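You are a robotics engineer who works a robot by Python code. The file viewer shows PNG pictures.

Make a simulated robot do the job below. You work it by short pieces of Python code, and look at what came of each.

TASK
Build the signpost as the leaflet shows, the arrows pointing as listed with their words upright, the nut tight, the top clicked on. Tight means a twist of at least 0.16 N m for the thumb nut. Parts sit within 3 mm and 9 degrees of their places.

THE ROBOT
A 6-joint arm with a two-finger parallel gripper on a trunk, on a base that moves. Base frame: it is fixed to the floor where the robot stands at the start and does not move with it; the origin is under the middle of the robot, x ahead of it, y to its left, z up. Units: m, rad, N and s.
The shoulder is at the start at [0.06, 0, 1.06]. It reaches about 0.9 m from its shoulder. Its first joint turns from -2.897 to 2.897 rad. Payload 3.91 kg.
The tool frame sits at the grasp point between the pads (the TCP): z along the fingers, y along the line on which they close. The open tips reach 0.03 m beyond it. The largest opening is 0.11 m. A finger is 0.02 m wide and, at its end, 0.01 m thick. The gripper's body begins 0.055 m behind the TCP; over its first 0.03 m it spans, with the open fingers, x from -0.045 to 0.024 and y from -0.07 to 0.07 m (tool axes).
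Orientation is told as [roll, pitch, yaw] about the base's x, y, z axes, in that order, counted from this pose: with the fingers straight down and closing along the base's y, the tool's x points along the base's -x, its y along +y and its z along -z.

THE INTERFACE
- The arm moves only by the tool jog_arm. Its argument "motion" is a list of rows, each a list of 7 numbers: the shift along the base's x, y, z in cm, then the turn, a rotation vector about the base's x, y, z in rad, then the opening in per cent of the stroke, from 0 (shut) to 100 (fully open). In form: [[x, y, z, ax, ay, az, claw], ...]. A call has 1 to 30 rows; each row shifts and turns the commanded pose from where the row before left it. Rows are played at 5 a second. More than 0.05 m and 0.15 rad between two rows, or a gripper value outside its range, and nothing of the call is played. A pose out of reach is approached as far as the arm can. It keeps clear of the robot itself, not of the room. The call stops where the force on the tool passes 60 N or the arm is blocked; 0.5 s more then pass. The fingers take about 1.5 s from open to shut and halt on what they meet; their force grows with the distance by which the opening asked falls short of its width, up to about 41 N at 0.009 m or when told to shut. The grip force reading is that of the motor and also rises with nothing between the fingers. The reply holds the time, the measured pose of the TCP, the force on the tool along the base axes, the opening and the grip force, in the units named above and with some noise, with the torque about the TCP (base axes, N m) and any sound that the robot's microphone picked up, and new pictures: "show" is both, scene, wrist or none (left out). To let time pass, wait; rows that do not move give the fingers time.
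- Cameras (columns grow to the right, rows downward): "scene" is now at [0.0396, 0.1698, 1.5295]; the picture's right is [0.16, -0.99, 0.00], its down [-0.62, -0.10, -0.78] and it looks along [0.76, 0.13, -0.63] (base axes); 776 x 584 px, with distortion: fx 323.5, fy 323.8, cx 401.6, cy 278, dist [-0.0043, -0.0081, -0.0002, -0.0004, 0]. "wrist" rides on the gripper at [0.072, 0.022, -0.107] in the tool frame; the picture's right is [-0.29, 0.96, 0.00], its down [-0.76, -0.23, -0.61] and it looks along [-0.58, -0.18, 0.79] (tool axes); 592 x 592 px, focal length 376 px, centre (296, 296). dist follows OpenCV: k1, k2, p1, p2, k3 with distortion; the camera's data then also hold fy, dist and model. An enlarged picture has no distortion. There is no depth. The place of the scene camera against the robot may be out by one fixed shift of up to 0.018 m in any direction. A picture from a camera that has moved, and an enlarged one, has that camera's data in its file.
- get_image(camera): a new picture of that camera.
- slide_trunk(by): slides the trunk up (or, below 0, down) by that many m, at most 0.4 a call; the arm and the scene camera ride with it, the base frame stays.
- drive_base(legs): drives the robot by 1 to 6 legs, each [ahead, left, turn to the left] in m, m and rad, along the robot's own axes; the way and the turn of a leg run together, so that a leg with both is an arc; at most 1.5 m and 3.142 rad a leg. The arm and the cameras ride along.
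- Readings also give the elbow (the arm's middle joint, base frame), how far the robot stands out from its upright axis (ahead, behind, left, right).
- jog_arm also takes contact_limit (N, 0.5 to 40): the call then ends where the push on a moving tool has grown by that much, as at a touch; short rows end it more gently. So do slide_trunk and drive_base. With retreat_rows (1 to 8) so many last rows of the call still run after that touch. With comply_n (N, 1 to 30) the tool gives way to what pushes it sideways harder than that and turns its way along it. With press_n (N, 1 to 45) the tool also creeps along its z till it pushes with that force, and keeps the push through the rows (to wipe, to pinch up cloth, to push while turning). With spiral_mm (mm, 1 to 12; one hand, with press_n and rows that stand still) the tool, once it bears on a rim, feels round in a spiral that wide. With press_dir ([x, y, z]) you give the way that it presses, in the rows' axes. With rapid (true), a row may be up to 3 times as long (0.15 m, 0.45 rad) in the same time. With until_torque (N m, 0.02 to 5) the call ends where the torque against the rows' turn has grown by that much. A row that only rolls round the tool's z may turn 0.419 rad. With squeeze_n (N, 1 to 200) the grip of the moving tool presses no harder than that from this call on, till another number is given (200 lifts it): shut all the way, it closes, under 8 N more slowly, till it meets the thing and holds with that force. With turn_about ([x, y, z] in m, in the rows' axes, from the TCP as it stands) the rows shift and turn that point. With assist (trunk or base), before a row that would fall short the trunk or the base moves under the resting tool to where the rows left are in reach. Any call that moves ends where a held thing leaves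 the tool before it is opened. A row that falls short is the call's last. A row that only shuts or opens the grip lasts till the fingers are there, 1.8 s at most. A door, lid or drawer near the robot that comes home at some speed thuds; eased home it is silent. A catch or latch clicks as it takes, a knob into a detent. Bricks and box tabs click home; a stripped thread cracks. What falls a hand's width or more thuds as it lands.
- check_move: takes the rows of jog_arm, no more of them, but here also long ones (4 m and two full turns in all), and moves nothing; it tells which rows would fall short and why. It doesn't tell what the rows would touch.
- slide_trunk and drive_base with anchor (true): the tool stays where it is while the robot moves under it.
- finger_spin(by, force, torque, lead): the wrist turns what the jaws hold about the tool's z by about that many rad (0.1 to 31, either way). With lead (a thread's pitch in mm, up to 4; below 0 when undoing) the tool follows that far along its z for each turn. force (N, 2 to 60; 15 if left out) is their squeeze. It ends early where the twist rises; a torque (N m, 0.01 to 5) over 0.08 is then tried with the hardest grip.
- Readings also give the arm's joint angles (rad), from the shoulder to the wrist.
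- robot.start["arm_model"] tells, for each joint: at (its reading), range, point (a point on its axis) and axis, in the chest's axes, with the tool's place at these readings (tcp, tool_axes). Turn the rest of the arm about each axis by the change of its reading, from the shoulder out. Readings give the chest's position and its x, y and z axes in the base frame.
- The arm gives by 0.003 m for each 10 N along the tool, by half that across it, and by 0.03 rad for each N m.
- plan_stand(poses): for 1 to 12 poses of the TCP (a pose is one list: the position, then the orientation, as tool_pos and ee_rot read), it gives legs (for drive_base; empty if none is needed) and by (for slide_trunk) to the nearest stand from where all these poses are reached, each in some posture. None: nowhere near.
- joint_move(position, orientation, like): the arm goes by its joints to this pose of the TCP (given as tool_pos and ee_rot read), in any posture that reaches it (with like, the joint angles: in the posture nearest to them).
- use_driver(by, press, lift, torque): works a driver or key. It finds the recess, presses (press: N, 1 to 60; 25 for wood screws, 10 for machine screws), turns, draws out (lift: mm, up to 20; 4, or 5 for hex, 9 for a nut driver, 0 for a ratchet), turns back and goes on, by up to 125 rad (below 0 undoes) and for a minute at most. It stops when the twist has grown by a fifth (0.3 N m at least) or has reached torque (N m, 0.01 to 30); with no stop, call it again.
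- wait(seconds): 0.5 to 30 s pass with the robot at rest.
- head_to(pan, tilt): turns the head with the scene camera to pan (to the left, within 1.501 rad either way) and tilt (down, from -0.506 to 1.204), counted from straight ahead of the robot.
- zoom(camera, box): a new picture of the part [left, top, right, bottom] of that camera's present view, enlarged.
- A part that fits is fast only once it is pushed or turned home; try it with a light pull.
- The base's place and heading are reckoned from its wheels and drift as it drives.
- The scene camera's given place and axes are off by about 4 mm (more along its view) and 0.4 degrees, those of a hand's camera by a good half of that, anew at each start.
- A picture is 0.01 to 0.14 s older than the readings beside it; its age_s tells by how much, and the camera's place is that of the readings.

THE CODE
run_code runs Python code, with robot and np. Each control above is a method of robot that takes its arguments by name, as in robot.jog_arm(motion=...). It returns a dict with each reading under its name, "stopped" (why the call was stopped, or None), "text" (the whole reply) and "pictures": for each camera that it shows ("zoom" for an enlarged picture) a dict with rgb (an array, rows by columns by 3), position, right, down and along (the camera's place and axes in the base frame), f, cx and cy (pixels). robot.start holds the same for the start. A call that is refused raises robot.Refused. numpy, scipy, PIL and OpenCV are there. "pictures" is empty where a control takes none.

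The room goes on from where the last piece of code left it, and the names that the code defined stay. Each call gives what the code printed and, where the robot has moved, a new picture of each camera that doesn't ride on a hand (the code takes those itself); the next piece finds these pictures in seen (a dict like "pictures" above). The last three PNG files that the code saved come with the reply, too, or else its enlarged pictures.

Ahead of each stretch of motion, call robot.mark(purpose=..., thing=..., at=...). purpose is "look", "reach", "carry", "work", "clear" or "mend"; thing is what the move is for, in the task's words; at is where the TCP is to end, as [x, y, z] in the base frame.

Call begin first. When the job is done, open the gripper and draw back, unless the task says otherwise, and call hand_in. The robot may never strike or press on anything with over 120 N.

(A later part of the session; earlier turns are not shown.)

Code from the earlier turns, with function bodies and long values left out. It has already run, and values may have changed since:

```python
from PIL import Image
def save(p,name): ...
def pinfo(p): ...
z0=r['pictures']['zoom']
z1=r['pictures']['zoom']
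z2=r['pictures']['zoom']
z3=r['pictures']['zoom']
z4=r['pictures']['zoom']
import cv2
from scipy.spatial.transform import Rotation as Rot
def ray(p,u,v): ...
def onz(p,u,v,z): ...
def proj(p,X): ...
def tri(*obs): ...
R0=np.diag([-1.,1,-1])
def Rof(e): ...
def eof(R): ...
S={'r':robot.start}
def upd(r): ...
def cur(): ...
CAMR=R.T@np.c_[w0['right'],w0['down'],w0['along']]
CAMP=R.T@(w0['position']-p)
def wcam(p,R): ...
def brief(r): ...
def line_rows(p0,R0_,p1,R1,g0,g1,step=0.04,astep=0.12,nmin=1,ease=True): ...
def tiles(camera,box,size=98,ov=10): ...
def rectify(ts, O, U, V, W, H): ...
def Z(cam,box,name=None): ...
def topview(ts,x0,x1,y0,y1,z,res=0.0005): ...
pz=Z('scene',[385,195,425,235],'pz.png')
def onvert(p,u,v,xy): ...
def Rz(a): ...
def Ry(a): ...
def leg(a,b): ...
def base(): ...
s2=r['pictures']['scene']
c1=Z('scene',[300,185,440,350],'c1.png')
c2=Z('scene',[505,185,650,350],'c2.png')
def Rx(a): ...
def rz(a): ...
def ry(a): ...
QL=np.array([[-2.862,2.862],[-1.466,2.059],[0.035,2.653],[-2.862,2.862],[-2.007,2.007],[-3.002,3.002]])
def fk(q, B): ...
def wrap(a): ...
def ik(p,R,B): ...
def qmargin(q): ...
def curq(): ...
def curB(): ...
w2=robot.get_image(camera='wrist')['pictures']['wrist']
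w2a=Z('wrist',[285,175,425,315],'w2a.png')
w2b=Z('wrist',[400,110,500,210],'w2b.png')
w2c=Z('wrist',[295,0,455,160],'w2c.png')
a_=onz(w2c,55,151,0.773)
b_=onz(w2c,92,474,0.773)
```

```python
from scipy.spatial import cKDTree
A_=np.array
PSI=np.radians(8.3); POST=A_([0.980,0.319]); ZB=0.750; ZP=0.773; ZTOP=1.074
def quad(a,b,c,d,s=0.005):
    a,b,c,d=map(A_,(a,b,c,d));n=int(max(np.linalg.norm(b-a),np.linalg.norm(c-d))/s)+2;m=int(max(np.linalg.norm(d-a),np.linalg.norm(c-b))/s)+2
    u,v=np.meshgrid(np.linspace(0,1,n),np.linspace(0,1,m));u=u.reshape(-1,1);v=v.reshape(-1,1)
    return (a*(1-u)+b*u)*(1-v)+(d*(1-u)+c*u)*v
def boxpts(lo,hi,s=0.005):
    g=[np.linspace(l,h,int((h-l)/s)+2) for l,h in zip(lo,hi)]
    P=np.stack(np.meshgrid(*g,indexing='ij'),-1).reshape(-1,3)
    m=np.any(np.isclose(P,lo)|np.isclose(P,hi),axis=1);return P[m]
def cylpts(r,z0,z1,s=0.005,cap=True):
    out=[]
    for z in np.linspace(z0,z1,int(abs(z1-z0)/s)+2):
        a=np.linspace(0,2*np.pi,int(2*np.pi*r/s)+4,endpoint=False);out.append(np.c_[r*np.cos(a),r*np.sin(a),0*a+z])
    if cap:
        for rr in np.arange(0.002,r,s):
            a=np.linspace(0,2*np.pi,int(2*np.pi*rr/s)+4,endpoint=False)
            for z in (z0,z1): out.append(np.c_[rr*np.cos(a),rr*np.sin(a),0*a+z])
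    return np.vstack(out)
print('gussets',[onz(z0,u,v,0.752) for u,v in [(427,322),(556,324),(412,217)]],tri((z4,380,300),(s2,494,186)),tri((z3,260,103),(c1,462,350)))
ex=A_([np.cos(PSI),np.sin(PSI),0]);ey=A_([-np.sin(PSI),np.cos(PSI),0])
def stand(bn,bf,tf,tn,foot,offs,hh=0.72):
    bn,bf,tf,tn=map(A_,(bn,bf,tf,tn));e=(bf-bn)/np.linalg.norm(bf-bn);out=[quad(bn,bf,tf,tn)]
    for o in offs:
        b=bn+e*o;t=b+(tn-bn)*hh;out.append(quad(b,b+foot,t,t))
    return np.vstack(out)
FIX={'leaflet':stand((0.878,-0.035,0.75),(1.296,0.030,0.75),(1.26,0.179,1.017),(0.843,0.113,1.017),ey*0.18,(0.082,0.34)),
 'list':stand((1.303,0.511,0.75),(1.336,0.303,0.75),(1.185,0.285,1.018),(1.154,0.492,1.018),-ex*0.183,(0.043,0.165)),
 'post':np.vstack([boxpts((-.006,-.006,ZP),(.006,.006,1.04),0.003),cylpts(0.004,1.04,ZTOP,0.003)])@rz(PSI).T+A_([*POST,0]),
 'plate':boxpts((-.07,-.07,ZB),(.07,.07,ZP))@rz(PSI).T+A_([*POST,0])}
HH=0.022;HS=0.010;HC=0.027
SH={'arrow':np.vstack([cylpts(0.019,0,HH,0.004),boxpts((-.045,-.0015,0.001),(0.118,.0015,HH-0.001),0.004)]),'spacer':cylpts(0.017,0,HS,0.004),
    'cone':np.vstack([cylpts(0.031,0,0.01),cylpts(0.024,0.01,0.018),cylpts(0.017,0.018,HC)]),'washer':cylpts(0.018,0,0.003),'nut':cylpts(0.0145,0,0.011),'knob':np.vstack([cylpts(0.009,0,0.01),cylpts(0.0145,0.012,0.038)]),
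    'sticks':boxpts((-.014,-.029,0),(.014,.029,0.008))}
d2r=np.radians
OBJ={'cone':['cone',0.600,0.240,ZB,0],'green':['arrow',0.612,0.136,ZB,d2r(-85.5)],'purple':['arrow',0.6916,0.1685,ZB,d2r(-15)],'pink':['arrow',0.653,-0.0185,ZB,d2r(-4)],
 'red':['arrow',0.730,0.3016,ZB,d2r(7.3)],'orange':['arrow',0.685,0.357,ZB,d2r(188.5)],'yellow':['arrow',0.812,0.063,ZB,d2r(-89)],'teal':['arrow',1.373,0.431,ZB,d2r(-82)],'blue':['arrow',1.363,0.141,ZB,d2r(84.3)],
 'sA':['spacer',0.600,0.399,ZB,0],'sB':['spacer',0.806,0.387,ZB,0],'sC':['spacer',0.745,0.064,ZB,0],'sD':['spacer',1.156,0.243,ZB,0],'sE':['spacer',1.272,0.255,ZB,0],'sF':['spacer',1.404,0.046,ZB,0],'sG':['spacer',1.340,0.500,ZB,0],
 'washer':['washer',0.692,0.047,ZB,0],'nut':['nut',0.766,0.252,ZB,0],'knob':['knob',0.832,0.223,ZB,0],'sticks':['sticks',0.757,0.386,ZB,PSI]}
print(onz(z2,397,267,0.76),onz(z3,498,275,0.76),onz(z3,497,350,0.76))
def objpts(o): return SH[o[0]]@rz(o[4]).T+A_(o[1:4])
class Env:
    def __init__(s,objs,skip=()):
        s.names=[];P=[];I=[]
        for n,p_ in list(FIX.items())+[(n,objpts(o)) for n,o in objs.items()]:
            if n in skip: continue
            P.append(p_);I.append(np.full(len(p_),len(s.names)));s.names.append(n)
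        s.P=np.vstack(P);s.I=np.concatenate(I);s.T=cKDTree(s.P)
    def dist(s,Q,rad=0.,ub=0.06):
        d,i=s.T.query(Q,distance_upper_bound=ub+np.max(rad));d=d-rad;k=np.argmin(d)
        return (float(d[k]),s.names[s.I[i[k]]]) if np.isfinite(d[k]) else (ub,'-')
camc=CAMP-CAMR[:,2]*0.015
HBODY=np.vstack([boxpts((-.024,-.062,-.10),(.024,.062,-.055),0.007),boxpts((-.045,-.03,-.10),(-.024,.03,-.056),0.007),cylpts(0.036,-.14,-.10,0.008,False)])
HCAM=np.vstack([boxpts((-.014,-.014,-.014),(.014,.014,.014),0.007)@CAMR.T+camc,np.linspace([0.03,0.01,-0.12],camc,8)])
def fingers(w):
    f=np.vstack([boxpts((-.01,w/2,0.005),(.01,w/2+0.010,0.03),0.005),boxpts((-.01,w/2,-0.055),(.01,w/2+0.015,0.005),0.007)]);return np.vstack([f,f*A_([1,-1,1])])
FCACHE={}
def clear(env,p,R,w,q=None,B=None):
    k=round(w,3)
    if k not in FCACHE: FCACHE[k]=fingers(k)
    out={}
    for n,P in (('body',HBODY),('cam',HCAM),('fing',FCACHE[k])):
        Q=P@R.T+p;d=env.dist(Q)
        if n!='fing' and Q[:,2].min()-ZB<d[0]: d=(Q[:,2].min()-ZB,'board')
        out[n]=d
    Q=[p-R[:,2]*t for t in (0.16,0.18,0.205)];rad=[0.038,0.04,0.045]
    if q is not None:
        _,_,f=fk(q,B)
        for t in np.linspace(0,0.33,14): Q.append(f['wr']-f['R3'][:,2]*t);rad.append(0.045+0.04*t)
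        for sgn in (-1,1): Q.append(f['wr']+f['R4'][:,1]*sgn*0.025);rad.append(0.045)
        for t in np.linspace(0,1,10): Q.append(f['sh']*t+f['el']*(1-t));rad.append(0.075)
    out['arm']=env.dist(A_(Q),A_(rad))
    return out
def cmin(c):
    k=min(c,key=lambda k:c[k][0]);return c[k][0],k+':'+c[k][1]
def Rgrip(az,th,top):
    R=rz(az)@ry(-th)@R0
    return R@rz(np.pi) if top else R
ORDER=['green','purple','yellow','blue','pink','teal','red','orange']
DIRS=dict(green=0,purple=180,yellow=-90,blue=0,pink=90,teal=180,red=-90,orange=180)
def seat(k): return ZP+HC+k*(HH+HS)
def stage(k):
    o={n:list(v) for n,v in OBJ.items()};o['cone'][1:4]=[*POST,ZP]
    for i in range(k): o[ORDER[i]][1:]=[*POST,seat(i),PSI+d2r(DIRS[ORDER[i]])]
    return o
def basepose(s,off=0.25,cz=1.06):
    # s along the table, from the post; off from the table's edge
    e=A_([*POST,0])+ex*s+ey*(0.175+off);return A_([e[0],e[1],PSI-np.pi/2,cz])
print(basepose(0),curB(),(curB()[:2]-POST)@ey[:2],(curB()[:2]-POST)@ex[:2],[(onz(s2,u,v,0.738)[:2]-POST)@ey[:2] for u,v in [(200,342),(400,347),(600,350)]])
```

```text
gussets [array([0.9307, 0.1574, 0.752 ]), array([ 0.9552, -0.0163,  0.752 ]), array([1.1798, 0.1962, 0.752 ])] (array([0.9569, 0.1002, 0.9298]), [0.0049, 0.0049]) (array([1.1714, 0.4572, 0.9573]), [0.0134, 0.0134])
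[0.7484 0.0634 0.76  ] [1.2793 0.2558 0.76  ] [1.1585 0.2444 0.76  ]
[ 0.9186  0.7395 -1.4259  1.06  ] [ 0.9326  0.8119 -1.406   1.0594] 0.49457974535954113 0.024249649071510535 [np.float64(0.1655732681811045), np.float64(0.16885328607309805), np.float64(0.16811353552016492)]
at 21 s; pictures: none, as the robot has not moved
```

```python
def grip_arrow(o,side,top,th,d,hl=0.002):
    az=o[4]+(0 if side=='tail' else np.pi);R=Rgrip(az,th,top)
    tip=A_(o[1:4])-d*A_([np.cos(az),np.sin(az),0])+A_([0,0,hl+0.01*abs(np.sin(th))])
    return tip-0.03*R[:,2],R
def best_ik(p,R,B):
    c=[q for q in ik(p,R,B) if qmargin(q)>0.03]
    return c
def evalpose(env,p,R,w,Bs,lift=0):
    res=[]
    c0=clear(env,p,R,w)
    for B in Bs:
        for q in best_ik(p,R,B):
            if lift:
                q2=[x for x in best_ik(p+A_([0,0,lift]),R,B) if np.sign(x[4])==np.sign(q[4])]
                if not q2: continue
            if abs(q[4])<0.25: continue
            res.append((B,q))
    return c0,res
Ss=[-0.45,-0.3,-0.15,0,0.08]
Bs=[basepose(s) for s in Ss]
for k,n in enumerate(ORDER):
    st=stage(k);env=Env(st,skip=(n,));tgt=stage(k+1)[n]
    print('==',n)
    for side in ('tail','blade'):
      for top in (True,False):
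        for th,d in [(0,.08),(15,.06),(25,.045),(30,.05),(35,.032),(40,.03),(45,.03)]:
            if side=='tail' and d>0.035: continue
            p1,R1=grip_arrow(st[n],side,top,d2r(th),d);p2,R2=grip_arrow(tgt,side,top,d2r(th),d)
            c1_,r1=evalpose(env,p1,R1,0.025,Bs);c2_,r2=evalpose(env,p2,R2,0.015,Bs,lift=1.09-tgt[3])
            c1_.pop('fing');c2_.pop('fing')
            a,b=cmin(c1_),cmin(c2_)
            if a[0]<0.008 or b[0]<0.008: continue
            f=lambda rr,p_,R_,w:' '.join('%.2f(%d,%d)'%((B[:2]-POST)@ex[:2],np.degrees(q[3]),np.degrees(q[4])) for B,q in rr if abs(q[3])<2.5 and clear(env,p_,R_,w,q,B)['arm'][0]>0.015 and q[4]>0)
            print(side,'top' if top else 'low',th,d,'pick %.3f %s'%a,'| place %.3f %s'%b,'|',f(r1,p1,R1,.025),'|',f(r2,p2,R2,.015))
```

```text
-14,79) -0.15(-15,78) | -0.45(-15,55) -0.30(-17,42) -0.15(-14,32) -0.00(0,28) 0.08(9,29)
blade low 25 0.045 pick 0.060 body:- | place 0.035 body:post | -0.30(-23,85) | -0.45(-29,51) -0.30(-34,37) -0.15(-35,24) -0.00(0,14) 0.08(27,18)
blade low 30 0.05 pick 0.054 cam:leaflet | place 0.048 body:post |  | -0.45(-36,50) -0.30(-44,36) -0.15(-52,22)
blade low 35 0.032 pick 0.052 cam:leaflet | place 0.038 body:post |  | -0.45(-43,49) -0.30(-55,35) -0.15(-71,21)
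blade low 40 0.03 pick 0.045 cam:leaflet | place 0.045 body:post |  | -0.45(-51,49) -0.30(-65,36) -0.15(-91,23) 0.08(114,16)
blade low 45 0.03 pick 0.038 cam:leaflet | place 0.053 body:post |  | -0.45(-59,50) -0.30(-75,39) -0.15(-105,29) 0.08(131,23)
== teal
tail top 35 0.032 pick 0.030 body:list | place 0.056 body:post | -0.15(-46,49) -0.00(-69,35) 0.08(-88,31) | -0.15(-25,84) -0.00(-33,71) 0.08(-38,64)
tail top 40 0.03 pick 0.029 body:list | place 0.054 body:list | -0.15(-53,51) -0.00(-75,39) 0.08(-93,36) | -0.15(-28,88) -0.00(-36,74) 0.08(-42,67)
tail top 45 0.03 pick 0.028 body:list | place 0.045 body:list | -0.15(-59,53) -0.00(-80,43) 0.08(-96,42) | -0.15(-30,91) -0.00(-39,77) 0.08(-45,70)
tail low 35 0.032 pick 0.030 body:list | place 0.013 cam:list | -0.15(-46,49) -0.00(-69,35) 0.08(-88,31) | -0.15(-25,84) -0.00(-33,71) 0.08(-38,64)
blade top 0 0.08 pick 0.037 body:list | place 0.020 cam:post | -0.00(0,49) 0.08(0,41) | -0.45(0,67) -0.30(0,59) -0.15(0,56) -0.00(0,56) 0.08(0,57)
blade top 15 0.06 pick 0.033 body:list | place 0.039 cam:post | -0.00(11,65) 0.08(10,58) | -0.45(13,54) -0.30(17,52) -0.15(18,55) -0.00(16,61) 0.08(14,66)
blade top 25 0.045 pick 0.030 body:list | place 0.050 cam:post | -0.00(16,76) 0.08(15,69) | -0.45(26,47) -0.30(31,48) -0.15(30,56) -0.00(25,66) 0.08(22,72)
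blade top 30 0.05 pick 0.028 body:list | place 0.060 body:- | -0.00(19,83) 0.08(16,76) | -0.45(34,44) -0.30(38,48) -0.15(35,58) -0.00(28,69) 0.08(25,76)
blade top 35 0.032 pick 0.025 body:list | place 0.056 body:post | -0.00(21,87) 0.08(19,80) | -0.45(42,42) -0.30(46,48) -0.15(41,59) -0.00(33,71) 0.08(29,78)
blade top 40 0.03 pick 0.022 body:list | place 0.060 body:- | -0.00(24,93) 0.08(20,86) | -0.45(52,41) -0.30(53,49) -0.15(46,61) -0.00(36,74) 0.08(31,81)
blade top 45 0.03 pick 0.019 body:list | place 0.060 body:- | 0.08(22,92) | -0.45(62,41) -0.30(61,51) -0.15(51,64) -0.00(39,77) 0.08(34,85)
blade low 0 0.08 pick 0.037 body:list | place 0.030 body:post | -0.00(0,49) 0.08(0,41) | -0.45(0,67) -0.30(0,59) -0.15(0,56) -0.00(0,56) 0.08(0,57)
blade low 15 0.06 pick 0.033 body:list | place 0.035 body:post | -0.00(11,65) 0.08(10,58) | -0.45(13,54) -0.30(17,52) -0.15(18,55) -0.00(16,61) 0.08(14,66)
blade low 25 0.045 pick 0.030 body:list | place 0.037 body:post | -0.00(16,76) 0.08(15,69) | -0.45(26,47) -0.30(31,48) -0.15(30,56) -0.00(25,66) 0.08(22,72)
blade low 30 0.05 pick 0.028 body:list | place 0.050 body:post | -0.00(19,83) 0.08(16,76) | -0.45(34,44) -0.30(38,48) -0.15(35,58) -0.00(28,69) 0.08(25,76)
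blade low 35 0.032 pick 0.025 body:list | place 0.041 body:post | -0.00(21,87) 0.08(19,80) | -0.45(42,42) -0.30(46,48) -0.15(41,59) -0.00(33,71) 0.08(29,78)
blade low 40 0.03 pick 0.022 body:list | place 0.047 body:post | -0.00(24,93) 0.08(20,86) | -0.45(52,41) -0.30(53,49) -0.15(46,61) -0.00(36,74) 0.08(31,81)
blade low 45 0.03 pick 0.019 body:list | place 0.055 body:post | 0.08(22,92) | -0.45(62,41) -0.30(61,51) -0.15(51,64) -0.00(39,77) 0.08(34,85)
== red
tail top 35 0.032 pick 0.042 body:orange | place 0.058 body:post | -0.45(75,35) -0.30(53,43) -0.15(33,55) -0.00(22,72) 0.08(19,84) | -0.45(-39,55) -0.30(-44,43) -0.15(-44,29) 0.08(34,22)
tail top 40 0.03 pick 0.037 body:orange | place 0.060 body:- | -0.45(78,40) -0.30(54,47) -0.15(35,60) -0.00(24,78) 0.08(21,90) | -0.45(-46,55) -0.30(-53,42) -0.15(-58,28) 0.08(53,18)
tail top 45 0.03 pick 0.031 body:orange | place 0.060 body:- | -0.45(80,45) -0.30(55,52) -0.15(36,65) -0.00(26,84) 0.08(23,97) | -0.45(-53,55) -0.30(-63,43) -0.15(-74,29) 0.08(79,17)
tail low 35 0.032 pick 0.043 body:orange | place 0.046 body:post | -0.45(75,35) -0.30(53,43) -0.15(33,55) -0.00(22,72) 0.08(19,84) | -0.45(-39,55) -0.30(-44,43) -0.15(-44,29) -0.00(0,17) 0.08(34,22)
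tail low 40 0.03 pick 0.037 body:orange | place 0.052 body:post | -0.45(78,40) -0.30(54,47) -0.15(35,60) -0.00(24,78) 0.08(21,90) | -0.45(-46,55) -0.30(-53,42) -0.15(-58,28) 0.08(53,18)
tail low 45 0.03 pick 0.031 body:orange | place 0.059 body:post | -0.45(80,45) -0.30(55,52) -0.15(36,65) -0.00(26,84) 0.08(23,97) | -0.45(-53,55) -0.30(-63,43) -0.15(-74,29) 0.08(79,17)
blade low 0 0.08 pick 0.010 arm:teal | place 0.032 body:post |  | -0.45(0,87) -0.30(0,74) -0.15(0,67) 0.08(0,66)
== orange
tail top 35 0.032 pick 0.035 arm:teal | place 0.060 body:- |  | -0.15(-25,92) -0.00(-31,80) 0.08(-35,73)
tail top 40 0.03 pick 0.035 body:sB | place 0.060 body:- |  | -0.15(-28,95) -0.00(-35,82) 0.08(-39,75)
tail top 45 0.03 pick 0.028 body:sB | place 0.060 body:- | -0.45(-28,69) -0.30(-45,53) -0.15(-75,45) -0.00(-103,43) 0.08(-111,40) | -0.15(-31,99) -0.00(-38,85) 0.08(-43,78)
tail low 35 0.032 pick 0.035 cam:purple | place 0.060 body:- |  | -0.15(-25,92) -0.00(-31,80) 0.08(-35,73)
tail low 40 0.03 pick 0.037 cam:plate | place 0.060 body:- |  | -0.15(-28,95) -0.00(-35,82) 0.08(-39,75)
tail low 45 0.03 pick 0.022 cam:plate | place 0.048 cam:list | -0.45(-28,69) -0.30(-45,53) 0.08(-111,40) | -0.15(-31,99) -0.00(-38,85) 0.08(-43,78)
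blade top 0 0.08 pick 0.060 body:- | place 0.060 body:- | -0.15(0,21) -0.00(0,35) 0.08(0,44) | -0.45(0,76) -0.30(0,69) -0.15(0,67) -0.00(0,67) 0.08(0,68)
blade top 15 0.06 pick 0.060 body:- | place 0.060 body:- | -0.45(62,16) -0.30(38,22) -0.15(19,35) -0.00(10,52) 0.08(8,63) | -0.45(12,63) -0.30(15,62) -0.15(16,65) -0.00(14,72) 0.08(13,76)
blade top 25 0.045 pick 0.060 body:- | place 0.060 body:- | -0.45(77,25) -0.30(46,32) -0.15(24,45) -0.00(15,63) 0.08(12,74) | -0.45(22,56) -0.30(27,58) -0.15(27,66) -0.00(23,76) 0.08(21,81)
blade top 30 0.05 pick 0.059 body:board | place 0.060 body:- | -0.45(77,30) -0.30(46,37) -0.15(25,52) -0.00(16,70) 0.08(13,82) | -0.45(29,52) -0.30(33,57) -0.15(32,67) -0.00(27,79) 0.08(24,85)
blade top 35 0.032 pick 0.052 body:sA | place 0.060 body:- | -0.45(81,35) -0.30(49,41) -0.15(28,55) -0.00(18,74) 0.08(15,86) | -0.45(36,49) -0.30(40,55) -0.15(38,67) -0.00(31,80) 0.08(28,86)
blade top 40 0.03 pick 0.045 body:board | place 0.060 body:- | -0.45(82,40) -0.30(49,46) -0.15(29,61) -0.00(19,80) 0.08(17,92) | -0.45(44,47) -0.30(47,55) -0.15(43,69) -0.00(35,82) 0.08(31,89)
blade top 45 0.03 pick 0.038 body:board | place 0.060 body:- | -0.45(81,45) -0.30(49,51) -0.15(30,66) -0.00(21,86) 0.08(18,99) | -0.45(53,46) -0.30(54,56) -0.15(47,71) -0.00(38,85) 0.08(34,92)
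blade low 0 0.08 pick 0.060 body:- | place 0.049 body:post | -0.15(0,21) -0.00(0,35) 0.08(0,44) | -0.45(0,76) -0.30(0,69) -0.15(0,67) -0.00(0,67) 0.08(0,68)
blade low 15 0.06 pick 0.060 body:- | place 0.060 body:- | -0.45(62,16) -0.30(38,22) -0.15(19,35) -0.00(10,52) 0.08(8,63) | -0.45(12,63) -0.30(15,62) -0.15(16,65) -0.00(14,72) 0.08(13,76)
blade low 25 0.045 pick 0.060 body:- | place 0.060 body:- | -0.45(77,25) -0.30(46,32) -0.15(24,45) -0.00(15,63) 0.08(12,74) | -0.45(22,56) -0.30(27,58) -0.15(27,66) -0.00(23,76) 0.08(21,81)
blade low 30 0.05 pick 0.060 body:- | place 0.060 body:- | -0.45(77,30) -0.30(46,37) -0.15(25,52) -0.00(16,70) 0.08(13,82) | -0.45(29,52) -0.30(33,57) -0.15(32,67) -0.00(27,79) 0.08(24,85)
blade low 35 0.032 pick 0.054 body:sA | place 0.060 body:- | -0.30(49,41) -0.15(28,55) -0.00(18,74) 0.08(15,86) | -0.45(36,49) -0.30(40,55) -0.15(38,67) -0.00(31,80) 0.08(28,86)
blade low 40 0.03 pick 0.049 body:sA | place 0.060 body:- | -0.30(49,46) -0.15(29,61) -0.00(19,80) 0.08(17,92) | -0.45(44,47) -0.30(47,55) -0.15(43,69) -0.00(35,82) 0.08(31,89)
blade low 45 0.03 pick 0.040 cam:board | place 0.060 body:- | -0.30(49,51) -0.15(30,66) -0.00(21,86) 0.08(18,99) | -0.45(53,46) -0.30(54,56) -0.15(47,71) -0.00(38,85) 0.08(34,92)
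at 21 s; pictures: none, as the robot has not moved
```

```python
Ss=[-0.45,-0.3,-0.15,0.05]
Bs=[basepose(s,0.24) for s in Ss]
def search(n,opts):
    k=ORDER.index(n);st=stage(k);env=Env(st,skip=(n,));tgt=stage(k+1)[n]
    print('==',n)
    for side,top,th,d in opts:
            p1,R1=grip_arrow(st[n],side,top,d2r(th),d);p2,R2=grip_arrow(tgt,side,top,d2r(th),d)
            c1_,r1=evalpose(env,p1,R1,0.025,Bs);c2_,r2=evalpose(env,p2,R2,0.015,Bs,lift=1.09-tgt[3])
            c1_.pop('fing');c2_.pop('fing')
            a,b=cmin(c1_),cmin(c2_)
            if a[0]<0.008 or b[0]<0.008: continue
            f=lambda rr,p_,R_,w:' '.join('%.2f(%d,%d,%d)'%((B[:2]-POST)@ex[:2],*np.degrees(q[3:])) for B,q in rr if clear(env,p_,R_,w,q,B)['arm'][0]>0.015 and q[4]>0)
            s1_,s2_=f(r1,p1,R1,.025),f(r2,p2,R2,.015)
            if s1_ and s2_: print(side,'top' if top else 'low',th,d,'%.3f %s'%a,'| %.3f %s'%b,'|',s1_,'|',s2_)
OP=[('tail',True,40,.03),('tail',False,30,.03),('blade',True,40,.03),('blade',True,25,.055),('blade',True,15,.085),('blade',False,0,.085),('blade',False,15,.06),('blade',False,30,.035)]
for n in ORDER[:5]: search(n,OP)
```

```text
== green
tail top 40 0.03 0.045 body:board | 0.042 cam:post | -0.45(-159,32,-4) -0.15(127,26,23) 0.05(69,32,70) | -0.45(79,31,56) -0.30(78,38,37) -0.15(62,45,29) 0.05(38,60,28)
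tail low 30 0.03 0.060 body:- | 0.028 body:post | -0.45(-150,15,164) -0.30(160,14,-169) -0.15(95,14,-123) 0.05(44,32,-83) | -0.45(53,28,-95) -0.30(63,30,-123) -0.15(55,37,-138) 0.05(33,51,-145)
blade low 15 0.06 0.060 body:- | 0.033 body:post | -0.15(-4,80,162) | -0.30(-10,63,145) -0.15(-15,48,139)
== purple
blade low 0 0.085 0.026 cam:leaflet | 0.034 body:post | -0.45(0,46,137) -0.30(0,40,121) -0.15(0,40,104) | -0.45(0,50,-44) -0.30(0,39,-58)
== yellow
tail top 40 0.03 0.024 body:knob | 0.042 cam:post | -0.45(-85,25,-60) -0.30(-129,19,-30) 0.05(114,15,47) | -0.45(-57,45,-68) -0.30(-80,34,-48) -0.15(-122,29,-20) 0.05(160,31,4)
tail low 30 0.03 0.038 cam:knob | 0.028 body:post | -0.45(-50,23,82) | -0.45(-41,43,94) -0.30(-57,29,105) -0.15(-94,17,126)
== blue
blade top 25 0.055 0.039 body:list | 0.029 cam:post | 0.05(-34,36,-101) | -0.30(-15,84,-33) -0.15(-20,69,-39) 0.05(-30,53,-52)
blade top 15 0.085 0.030 body:list | 0.027 cam:post | 0.05(-18,40,-115) | -0.30(-9,77,-35) -0.15(-12,62,-43) 0.05(-19,49,-61)
blade low 0 0.085 0.048 body:list | 0.027 cam:list | 0.05(0,55,46) | -0.45(0,77,146) -0.30(0,59,137) -0.15(0,49,123) 0.05(0,44,95)
blade low 30 0.035 0.044 body:list | 0.013 cam:list | 0.05(-43,34,85) | -0.30(-17,87,146) -0.15(-23,72,142) 0.05(-35,55,130)
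== pink
blade top 25 0.055 0.060 body:- | 0.033 cam:post | -0.30(-23,83,-66) | -0.45(-29,51,-96) -0.30(-35,37,-97) -0.15(-37,24,-111) 0.05(21,16,146)
blade top 15 0.085 0.054 body:leaflet | 0.034 cam:post | -0.30(-14,78,-68) | -0.45(-16,55,-105) -0.30(-18,42,-111) -0.15(-16,32,-131) 0.05(7,28,160)
blade low 0 0.085 0.060 body:- | 0.034 body:post | -0.45(0,74,115) -0.30(0,68,103) -0.15(0,73,90) | -0.45(0,64,59) -0.30(0,52,48) -0.15(0,47,29) 0.05(0,45,-10)
blade low 15 0.06 0.060 body:- | 0.033 body:post | -0.30(-14,75,110) -0.15(-15,74,97) | -0.45(-16,55,71) -0.30(-17,42,64) -0.15(-14,32,44) 0.05(6,28,-17)
blade low 30 0.035 0.059 cam:leaflet | 0.033 body:post | -0.30(-28,84,114) | -0.45(-36,50,87) -0.30(-44,36,90) -0.15(-52,22,83)
at 21 s; pictures: none, as the robot has not moved
```

```python
def crop(p,c,half=60,k=6):
    x,y=int(c[0]),int(c[1]);im=cv2.copyMakeBorder(p['rgb'],half,half,half,half,cv2.BORDER_CONSTANT)[y:y+2*half,x:x+2*half]
    return cv2.resize(im,None,fx=k,fy=k,interpolation=cv2.INTER_CUBIC),(x-half,y-half,k)
def draw(im,T,p,X,col=(255,255,0),closed=True):
    q=(proj(p,X)-A_(T[:2])+0.5)*T[2]-0.5
    cv2.polylines(im,[np.round(q*16).astype(np.int32)],closed,col,1,cv2.LINE_AA,4)
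def circ(c,r,n=48,R=np.eye(3)):
    a=np.linspace(0,2*np.pi,n,endpoint=False);return A_(c)+np.c_[r*np.cos(a),r*np.sin(a),0*a]@R.T
ims=[]
for p_,(u,v),prof in [(z2,(238,448),[(0.019,0.022),(0.019,0)]),(z1,(514,428),[(0.017,0.027),(0.031,0.008),(0.031,0),(0.009,0.027)]),(z1,(207,407),[(0.017,0.010),(0.017,0),(0.009,0.01)]),(z1,(544,200),[(0.014,0.011),(0.014,0),(0.004,0.011)]),(z2,(424,366),[(0.018,0.003),(0.018,0),(0.0043,0.003)]),(z1,(612,112),[(0.0145,0.025),(0.008,0),(0.008,0.01)])]:
    c=onz(p_,u,v,ZB+prof[0][1]);im,T=crop(p_,(u,v+14),75,4)
    for r_,h in prof: draw(im,T,p_,circ([c[0],c[1],ZB+h],r_))
    ims.append(im)
Image.fromarray(np.vstack([np.hstack(ims[:3]),np.hstack(ims[3:])])).save('dims.png')
```

```text
at 21 s; pictures: dims.png
```

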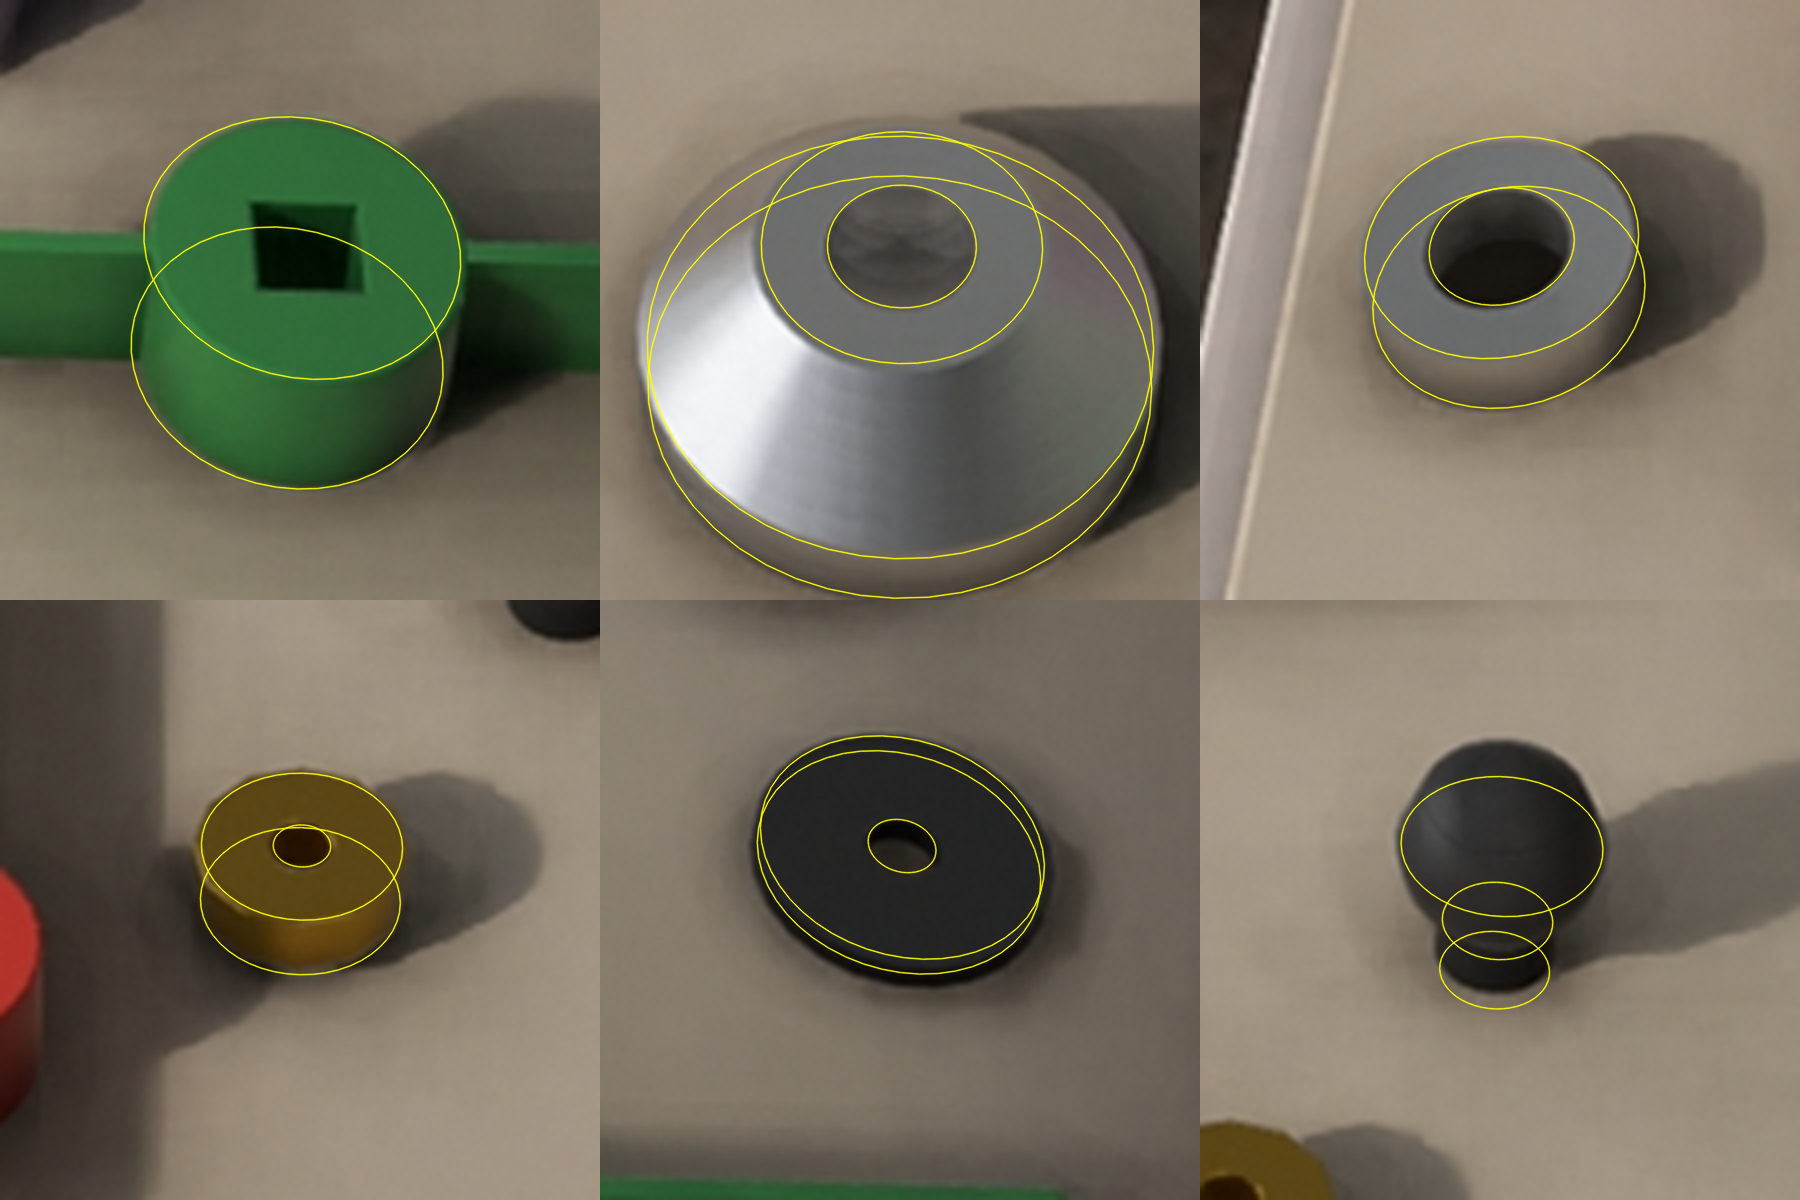

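```python
HC=0.026;ZP=0.772
SH['cone']=np.vstack([cylpts(0.032,0,0.01),cylpts(0.025,0.01,0.018),cylpts(0.018,0.018,HC)])
OBJ['sC'][1:3]=[0.751,0.064];OBJ['sE'][1:3]=[1.279,0.256];OBJ['sD'][1:3]=[1.158,0.244]
def grip_round(o,az,th,top=True,hl=0.002,fw=0.001):
    R=Rgrip(az,th,top);dv=A_([np.cos(az),np.sin(az),0])
    ahead=(fw+0.01*np.cos(th))*min(1,th/d2r(25))
    tip=A_(o[1:4])+ahead*dv+A_([0,0,hl+0.01*np.sin(th)])
    return tip-0.03*R[:,2],R
def qpos(p,R,B):
    s=ik(p,R,B);return s[0] if s else None
def score(env,p,R,w,B,dzs):
    m=9;c=9;q5=9;q0=None;cn=''
    for dz in dzs:
        pp=p+A_([0,0,dz]);q=qpos(pp,R,B)
        if q is None: return None
        if q0 is None: q0=q
        m=min(m,qmargin(q));q5=min(q5,q[4]);cc=clear(env,pp,R,w,q,B);cc.pop('fing');d=cmin(cc)
        if d[0]<c: c,cn=d
    return m,q5,c,cn,q0
def fmt(s): return 'none' if s is None else 'm%.2f q5 %.2f c%.3f %s %s'%(s[0],s[1],s[2],s[3],np.degrees(s[4][3:]).round().astype(int).tolist())
def show_arrow(n,opt,Bl):
    k=ORDER.index(n);st=stage(k);env=Env(st,skip=(n,));tgt=stage(k+1)[n];side,top,th,d=opt
    p1,R1=grip_arrow(st[n],side,top,d2r(th),d);p2,R2=grip_arrow(tgt,side,top,d2r(th),d)
    for s,cz in Bl:
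        B=basepose(s,0.25,cz)
        print(n,opt,s,cz,'| pick',fmt(score(env,p1,R1,.025,B,[0,.05,.1])),'| place',fmt(score(env,p2,R2,.015,B,np.linspace(0,1.09-tgt[3],5))))
BL=[(s,cz) for s in (-0.36,-0.28,-0.2,-0.14) for cz in (1.06,1.14)]
show_arrow('green',('tail',True,40,.03),BL)
show_arrow('purple',('blade',False,0,.085),BL)
show_arrow('yellow',('tail',True,40,.03),BL)
```

```text
green ('tail', True, 40, 0.03) -0.36 1.06 | pick m-0.27 q5 0.30 c0.045 body:board [-180, 32, 0] | place m0.91 q5 0.63 c0.042 cam:post [80, 36, 45]
green ('tail', True, 40, 0.03) -0.36 1.14 | pick m-0.27 q5 0.51 c0.045 body:board [-180, 39, 0] | place m0.90 q5 0.62 c0.042 cam:post [91, 35, 32]
green ('tail', True, 40, 0.03) -0.28 1.06 | pick m0.03 q5 0.29 c0.045 body:board [162, 30, 5] | place m0.82 q5 0.69 c0.042 cam:post [76, 40, 38]
green ('tail', True, 40, 0.03) -0.28 1.14 | pick m-0.02 q5 0.48 c0.045 body:board [165, 37, 1] | place m0.82 q5 0.67 c0.042 cam:post [86, 38, 24]
green ('tail', True, 40, 0.03) -0.2 1.06 | pick m0.40 q5 0.32 c0.045 body:board [141, 27, 15] | place m0.73 q5 0.76 c0.042 cam:post [68, 44, 33]
green ('tail', True, 40, 0.03) -0.2 1.14 | pick m0.27 q5 0.44 c0.045 body:board [148, 32, 7] | place m0.77 q5 0.72 c0.042 cam:post [77, 41, 20]
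green ('tail', True, 40, 0.03) -0.14 1.06 | pick m0.71 q5 0.37 c0.045 body:board [123, 25, 27] | place m0.63 q5 0.82 c0.042 cam:post [61, 47, 31]
green ('tail', True, 40, 0.03) -0.14 1.14 | pick m0.54 q5 0.42 c0.045 body:board [133, 29, 16] | place m0.78 q5 0.76 c0.042 cam:post [69, 43, 20]
purple ('blade', False, 0, 0.085) -0.36 1.06 | pick m0.77 q5 0.76 c0.002 cam:leaflet [0, 44, 128] | place m0.57 q5 0.77 c0.018 arm:post [0, 44, -53]
purple ('blade', False, 0, 0.085) -0.36 1.14 | pick m0.77 q5 0.66 c0.002 cam:leaflet [0, 38, 128] | place m0.79 q5 0.60 c0.018 arm:post [0, 35, -53]
purple ('blade', False, 0, 0.085) -0.28 1.06 | pick m0.92 q5 0.73 c0.002 cam:leaflet [0, 42, 119] | place m0.61 q5 0.68 c0.015 arm:post [0, 39, -62]
purple ('blade', False, 0, 0.085) -0.28 1.14 | pick m0.79 q5 0.62 c0.002 cam:leaflet [0, 35, 119] | place m0.84 q5 0.50 c0.015 arm:post [0, 29, -62]
purple ('blade', False, 0, 0.085) -0.2 1.06 | pick m0.98 q5 0.72 c0.002 cam:leaflet [0, 42, 110] | place m0.63 q5 0.62 c0.013 arm:post [0, 36, -73]
purple ('blade', False, 0, 0.085) -0.2 1.14 | pick m0.80 q5 0.61 c0.002 cam:leaflet [0, 35, 110] | place m0.83 q5 0.43 c0.013 arm:post [0, 24, -73]
purple ('blade', False, 0, 0.085) -0.14 1.06 | pick m0.97 q5 0.74 c0.002 cam:leaflet [0, 42, 103] | place m0.63 q5 0.60 c0.011 arm:post [0, 34, -81]
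purple ('blade', False, 0, 0.085) -0.14 1.14 | pick m0.79 q5 0.63 c0.002 cam:leaflet [0, 36, 103] | place m0.79 q5 0.40 c0.011 arm:post [0, 23, -81]
yellow ('tail', True, 40, 0.03) -0.36 1.06 | pick m0.94 q5 0.34 c0.024 body:knob [-108, 20, -46] | place m0.91 q5 0.65 c0.042 cam:post [-70, 38, -58]
yellow ('tail', True, 40, 0.03) -0.36 1.14 | pick m0.74 q5 0.34 c0.024 body:knob [-122, 23, -32] | place m0.91 q5 0.61 c0.042 cam:post [-83, 35, -42]
yellow ('tail', True, 40, 0.03) -0.28 1.06 | pick m0.54 q5 0.23 c0.024 body:knob [-133, 18, -29] | place m0.67 q5 0.57 c0.042 cam:post [-85, 33, -46]
yellow ('tail', True, 40, 0.03) -0.28 1.14 | pick m0.35 q5 0.30 c0.024 body:knob [-144, 23, -18] | place m0.68 q5 0.57 c0.042 cam:post [-104, 34, -24]
yellow ('tail', True, 40, 0.03) -0.2 1.06 | pick m0.11 q5 0.14 c0.024 body:knob [-157, 17, -14] | place m0.47 q5 0.50 c0.042 cam:post [-107, 30, -31]
yellow ('tail', True, 40, 0.03) -0.2 1.14 | pick m0.01 q5 0.27 c0.024 body:knob [-163, 23, -8] | place m0.48 q5 0.49 c0.042 cam:post [-127, 36, -7]
yellow ('tail', True, 40, 0.03) -0.14 1.06 | pick m-0.21 q5 0.08 c0.024 body:knob [-176, 16, -3] | place m0.35 q5 0.41 c0.042 cam:post [-127, 29, -19]
yellow ('tail', True, 40, 0.03) -0.14 1.14 | pick m-0.23 q5 0.25 c0.024 body:knob [-177, 22, -1] | place m0.35 q5 0.41 c0.042 cam:post [-144, 41, 1]
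at 21 s; pictures: none, as the robot has not moved
```

```python
def show_round(n,k,zs,B,th,azs,top=True,w=0.06,gone=(),hl=0.002,mode='both'):
    st=stage(k) if k>=0 else {a:list(b) for a,b in OBJ.items()}
    for g in gone: st.pop(g,None)
    env=Env(st,skip=(n,));tgt=[st[n][0],*POST,zs,0]
    for az in azs:
        p1,R1=grip_round(st[n],d2r(az),d2r(th),top);p2,R2=grip_round(tgt,d2r(az),d2r(th),top)
        f=clear(env,p1,R1,w)['fing']
        a='pick %s f%.3f %s'%(fmt(score(env,p1,R1,w,B,[0,.04,.08])),*f) if mode!='place' else ''
        b='place '+fmt(score(env,p2,R2,w,B,np.linspace(0,1.09-zs,5))) if mode!='pick' else ''
        print(n,az,'|',a,'|',b)
B1=basepose(-0.17,0.25,1.06)
show_round('cone',-1,ZP,B1,50,[-120,-90,-75,-60,-45,-30,-15,0,10,25],w=0.085)
show_round('sA',1,seat(0)+HH,B1,50,[-160,-140,-75,-60,-45,-30,-15,0,10,25])
show_round('sB',1,seat(0)+HH,B1,50,[-160,-140,-120,-75,-60,-45,-30,-15,0,10,25],mode='pick')
show_round('sC',3,seat(2)+HH,basepose(-0.33),50,[-160,-140,-120,-105,-90,-75,-60,-45,-30,-15,0,10],gone=('sA','sB'))
```

```text
cone -120 | pick m-0.03 q5 0.71 c0.017 body:orange [-166, 51, 0] f0.022 purple | place m0.73 q5 0.89 c0.029 body:plate [-79, 51, -19]
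cone -90 | pick m0.31 q5 0.71 c0.014 body:orange [146, 49, 1] f0.035 red | place m0.49 q5 0.67 c0.032 cam:post [-126, 49, -1]
cone -75 | pick m0.65 q5 0.73 c0.015 body:orange [121, 46, 7] f0.040 red | place m0.23 q5 0.41 c0.031 cam:post [-151, 54, 3]
cone -60 | pick m0.78 q5 0.82 c0.013 body:orange [96, 47, 17] f0.041 orange | place m-0.19 q5 0.10 c0.029 body:plate [-175, 58, 1]
cone -45 | pick m0.91 q5 0.92 c0.020 body:orange [75, 52, 26] f0.033 green | place m0.05 q5 0.27 c0.029 body:plate [161, 56, -3]
cone -30 | pick m0.87 q5 1.05 c0.026 body:orange [59, 60, 30] f0.022 green | place m0.44 q5 0.57 c0.029 body:plate [137, 51, -2]
cone -15 | pick m0.71 q5 1.21 c0.030 body:board [47, 69, 32] f0.009 green | place m0.56 q5 0.77 c0.029 body:plate [112, 48, 6]
cone 0 | pick m0.55 q5 1.38 c0.030 body:board [38, 79, 30] f0.007 green | place m0.70 q5 0.86 c0.032 cam:post [88, 49, 16]
cone 10 | pick m0.44 q5 1.48 c0.030 body:board [32, 85, 28] f0.007 green | place m0.68 q5 0.92 c0.031 cam:post [75, 53, 21]
cone 25 | pick m0.30 q5 1.62 c0.030 body:board [24, 93, 23] f0.001 green | place m0.49 q5 1.04 c0.030 body:plate [59, 60, 26]
sA -160 | pick m0.28 q5 0.90 c0.024 body:orange [-121, 57, 20] f0.011 orange | place m0.23 q5 1.30 c-0.015 arm:list [-41, 75, -30]
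sA -140 | pick m0.15 q5 1.10 c0.030 body:board [-150, 75, 19] f0.011 orange | place m0.47 q5 1.10 c0.009 arm:list [-55, 63, -31]
sA -75 | pick m0.36 q5 0.87 c0.030 body:board [108, 53, -15] f0.034 orange | place m0.28 q5 0.41 c0.031 cam:post [-148, 48, -2]
sA -60 | pick m0.49 q5 0.87 c0.030 body:board [86, 50, -4] f0.025 orange | place m-0.18 q5 0.08 c0.030 cam:post [-174, 50, 0]
sA -45 | pick m0.62 q5 0.90 c0.030 body:board [67, 52, 6] f0.018 orange | place m0.08 q5 0.27 c0.030 cam:post [159, 49, 1]
sA -30 | pick m0.75 q5 0.99 c0.030 body:board [52, 57, 12] f0.013 orange | place m0.44 q5 0.57 c0.031 cam:post [132, 46, 5]
sA -15 | pick m0.80 q5 1.09 c0.030 body:board [40, 63, 14] f0.010 orange | place m0.55 q5 0.77 c0.032 cam:post [106, 46, 14]
sA 0 | pick m0.69 q5 1.19 c0.030 body:board [30, 68, 14] f0.010 orange | place m0.69 q5 0.87 c0.032 cam:post [83, 50, 23]
sA 10 | pick m0.63 q5 1.25 c0.030 body:board [25, 72, 13] f0.007 orange | place m0.68 q5 0.95 c0.031 cam:post [71, 54, 27]
sA 25 | pick m0.56 q5 1.33 c0.030 body:board [17, 76, 10] f0.003 orange | place m0.49 q5 1.08 c0.030 cam:post [56, 62, 31]
sB -160 | pick m0.57 q5 0.89 c0.013 body:plate [-63, 51, -3] f0.016 sticks | 
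sB -140 | pick m0.40 q5 0.86 c0.024 body:plate [-89, 49, 11] f0.007 sticks | 
sB -120 | pick m0.23 q5 0.91 c0.030 body:board [-117, 58, 26] f0.001 sticks | 
sB -75 | pick m-0.10 q5 1.42 c0.030 body:board [169, 94, -10] f0.001 sticks | 
sB -60 | pick m0.09 q5 1.17 c0.030 body:board [144, 78, -27] f0.001 sticks | 
sB -45 | pick m0.19 q5 0.95 c0.030 body:board [124, 61, -28] f0.002 sticks | 
sB -30 | pick m0.32 q5 0.87 c0.026 body:orange [103, 52, -19] f0.004 sticks | 
sB -15 | pick m0.45 q5 0.85 c0.020 body:orange [82, 49, -7] f0.011 sticks | 
sB 0 | pick m0.58 q5 0.89 c0.010 body:orange [63, 51, 3] f0.016 sticks | 
sB 10 | pick m0.66 q5 0.94 c0.010 body:orange [53, 54, 7] f0.018 sticks | 
sB 25 | pick m0.77 q5 1.03 c0.010 body:red [41, 59, 11] f0.011 sticks | 
sC -160 | pick m0.64 q5 1.28 c-0.035 arm:leaflet [-52, 73, -53] f0.039 washer | place m-0.07 q5 1.73 c-0.018 arm:list [-33, 99, -39]
sC -140 | pick m0.76 q5 0.97 c-0.007 arm:leaflet [-66, 56, -51] f0.029 washer | place m0.20 q5 1.48 c0.007 arm:list [-43, 85, -45]
sC -120 | pick m0.84 q5 0.72 c0.026 body:leaflet [-90, 41, -43] f0.019 washer | place m0.49 q5 1.21 c0.031 cam:post [-53, 70, -49]
sC -105 | pick m0.85 q5 0.54 c0.030 body:board [-115, 34, -31] f0.012 washer | place m0.71 q5 1.02 c0.033 cam:post [-64, 58, -49]
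sC -90 | pick m0.30 q5 0.41 c0.030 body:board [-147, 30, -16] f0.006 washer | place m0.91 q5 0.82 c0.032 cam:post [-78, 47, -47]
sC -75 | pick m-0.27 q5 0.36 c0.030 body:board [180, 29, 0] f0.004 washer | place m0.77 q5 0.64 c0.031 cam:post [-99, 37, -41]
sC -60 | pick m0.32 q5 0.41 c0.030 body:board [146, 30, 16] f0.005 washer | place m0.64 q5 0.40 c0.030 cam:post [-127, 29, -28]
sC -45 | pick m0.86 q5 0.55 c0.030 body:board [115, 34, 32] f0.010 washer | place m-0.02 q5 0.14 c0.030 cam:post [-165, 25, -8]
sC -30 | pick m0.84 q5 0.72 c0.030 body:board [89, 42, 43] f0.016 washer | place m0.18 q5 0.21 c0.031 cam:post [154, 26, 14]
sC -15 | pick m0.78 q5 0.91 c0.030 body:board [71, 52, 50] f0.022 washer | place m0.70 q5 0.48 c0.033 cam:post [118, 31, 32]
sC 0 | pick m0.70 q5 1.13 c0.027 body:pink [58, 65, 52] f0.028 washer | place m0.81 q5 0.69 c0.032 cam:post [92, 40, 43]
sC 10 | pick m0.64 q5 1.29 c0.024 body:pink [51, 74, 53] f0.032 washer | place m0.90 q5 0.81 c0.031 cam:post [79, 47, 47]
at 21 s; pictures: none, as the robot has not moved
```

```python
def blend(W,rad,scale,n=400):
    # polyline through W (rows) with rounded corners; scale weights the coordinates; rad per corner as a fraction-limited length
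    W=[A_(w,float) for w in W];out=[W[0]]
    L=lambda a,b:np.linalg.norm((b-a)*scale)
    for i in range(1,len(W)-1):
        r_=rad[i-1] if hasattr(rad,'__len__') else rad
        a=W[i]+(W[i-1]-W[i])*min(0.5,r_/max(L(W[i-1],W[i]),1e-9));b=W[i]+(W[i+1]-W[i])*min(0.5,r_/max(L(W[i],W[i+1]),1e-9))
        for t in np.linspace(0,1,12): out.append((1-t)**2*a+2*t*(1-t)*W[i]+t*t*b)
    out.append(W[-1]);out=A_(out)
    s=np.r_[0,np.cumsum(np.linalg.norm(np.diff(out,axis=0)*scale,axis=1)+1e-9)]
    t=np.linspace(0,s[-1],n);return np.stack([np.interp(t,s,out[:,j]) for j in range(out.shape[1])],1)
def timed(poses,step=0.042,astep=0.13,ein=(0.35,0.7),eout=(0.7,0.45,0.2)):
    P=A_([p for p,R in poses]);Rs=Rot.from_matrix(A_([R for p,R in poses]))
    ds=np.maximum(np.linalg.norm(np.diff(P,axis=0),axis=1)/step,(Rs[1:]*Rs[:-1].inv()).magnitude()/astep)+1e-9
    s=np.r_[0,np.cumsum(ds)];rest=s[-1]-sum(ein)-sum(eout)
    if rest>0: w=np.r_[ein,np.ones(int(np.ceil(rest))),eout]
    elif s[-1]>1.2: w=A_([0.5,1,1,0.5])
    elif s[-1]>0.3: w=A_([0.6,1,0.5])
    else: w=A_([1.])
    t=np.r_[0,np.cumsum(w)]/w.sum()*s[-1];t[-1]=s[-1]
    from scipy.spatial.transform import Slerp
    Ro=Slerp(s,Rs)(np.clip(t,0,s[-1]));Po=np.stack([np.interp(t,s,P[:,j]) for j in range(3)],1)
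    return [(Po[i],Ro[i].as_matrix()) for i in range(len(t))]
def torows(ps,g0,g1=None,gspan=(0.15,0.7)):
    g1=g0 if g1 is None else g1;n=len(ps)-1;rows=[]
    for i in range(n):
        f=np.clip(((i+1)/n-gspan[0])/(gspan[1]-gspan[0]),0,1)
        rows.append([*map(float,(ps[i+1][0]-ps[i][0])*100),*map(float,Rot.from_matrix(ps[i+1][1]@ps[i][1].T).as_rotvec()),float(g0+(g1-g0)*f)])
    return rows
def jointpath(wps,B,rad=0.25):
    Q=[qpos(p,R,B) for p,R in wps];assert all(q is not None for q in Q),[q is None for q in Q]
    return [fk(q,B)[:2] for q in blend(Q,rad,A_([1,1,1,.3,.3,.3]))]
def hybridpath(wps,B,rad=0.05):
    # TCP on a rounded polyline, wrist joints interpolated
    W=[]
    for p,R in wps:
        q=qpos(p,R,B);assert q is not None,p;W.append(np.r_[p,q])
    out=[]
    for w in blend(W,rad,A_([1,1,1,0,0,0,.08,.08,.08]),200):
        out.append((w[:3],fk(w[3:],B)[1]))
    return out
def verify(ps,env,w,B,held=None,every=1,quiet=False):
    m=9;q5=9;best={};dq=0;ql=None
    for i,(p,R) in list(enumerate(ps))[::every]:
        q=qpos(p,R,B)
        if q is None: print('no ik at',i,p);return False
        m=min(m,qmargin(q));q5=min(q5,q[4])
        c=clear(env,p,R,w,q,B)
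        if held is not None: c['held']=env.dist(held@R.T+p)
        for k_,v in c.items():
            if k_ not in best or v[0]<best[k_][0]: best[k_]=(round(v[0],3),v[1],round(i/len(ps),2))
        if ql is not None: dq=max(dq,np.abs(q-ql).max())
        ql=q
    print('margin %.2f q5min %.2f dq %.2f'%(m,q5,dq),best)
    return m>0.05 and q5>0.15 and min(v[0] for k_,v in best.items() if k_ in('body','cam','arm'))>0.006
def play(rows,**kw):
    for i in range(0,len(rows),30):
        r=upd(robot.jog_arm(motion=rows[i:i+30],**kw))
        if r['stopped']: print('STOPPED',r['stopped']);break
    return r
def st_(r=None):
    r=r or S['r'];print('t',r['clock'],'p',r['tool_pos'],'e',r['ee_rot'],'F',r['ft_force'],'M',r['moment'],'w',r['grip_width'],r['finger_force'],'stop',r.get('stopped'))
def gobase(B,purpose,thing):
    b=base();p,R=cur();dth=B[2]-b[2]
    at=rz(dth)@(p-A_([b[0],b[1],0]))+A_([B[0],B[1],0])
    robot.mark(purpose=purpose,thing=thing,at=at.tolist())
    r=upd(robot.drive_base(legs=[leg(b,B[:3])]));print(r['stopped'],r['robot x, y, heading'],r['chest position']);return r
r=gobase(B1,'reach','foot cone');s3=r['pictures']['scene']
TH=d2r(50);AZ=d2r(-35)
pg,Rg=grip_round(OBJ['cone'],AZ,TH)
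pre=pg+A_([0,0,0.05])-0.02*A_([np.cos(AZ),np.sin(AZ),0])
B=curB();env=Env(OBJ)
ps=timed(hybridpath([cur(),(pre+A_([0.06,0.0,0.16]),Rg),(pre,Rg)],B,0.12))
print(len(ps),verify(ps,env,0.1,B));rows=torows(ps,100,82);print(robot.check_move(motion=rows)['text'])
```

```text
None [0.7489, 0.7135, -1.427] [0.7529, 0.7136, 1.0603]
margin 0.53 q5min 1.07 dq 0.11 {'body': (0.06, '-', 0.0), 'cam': (0.06, '-', 0.0), 'fing': (0.044, 'cone', 0.94), 'arm': (0.06, '-', 0.0)}
17 True
every row is in reach
at 23 s; pictures: scene
```

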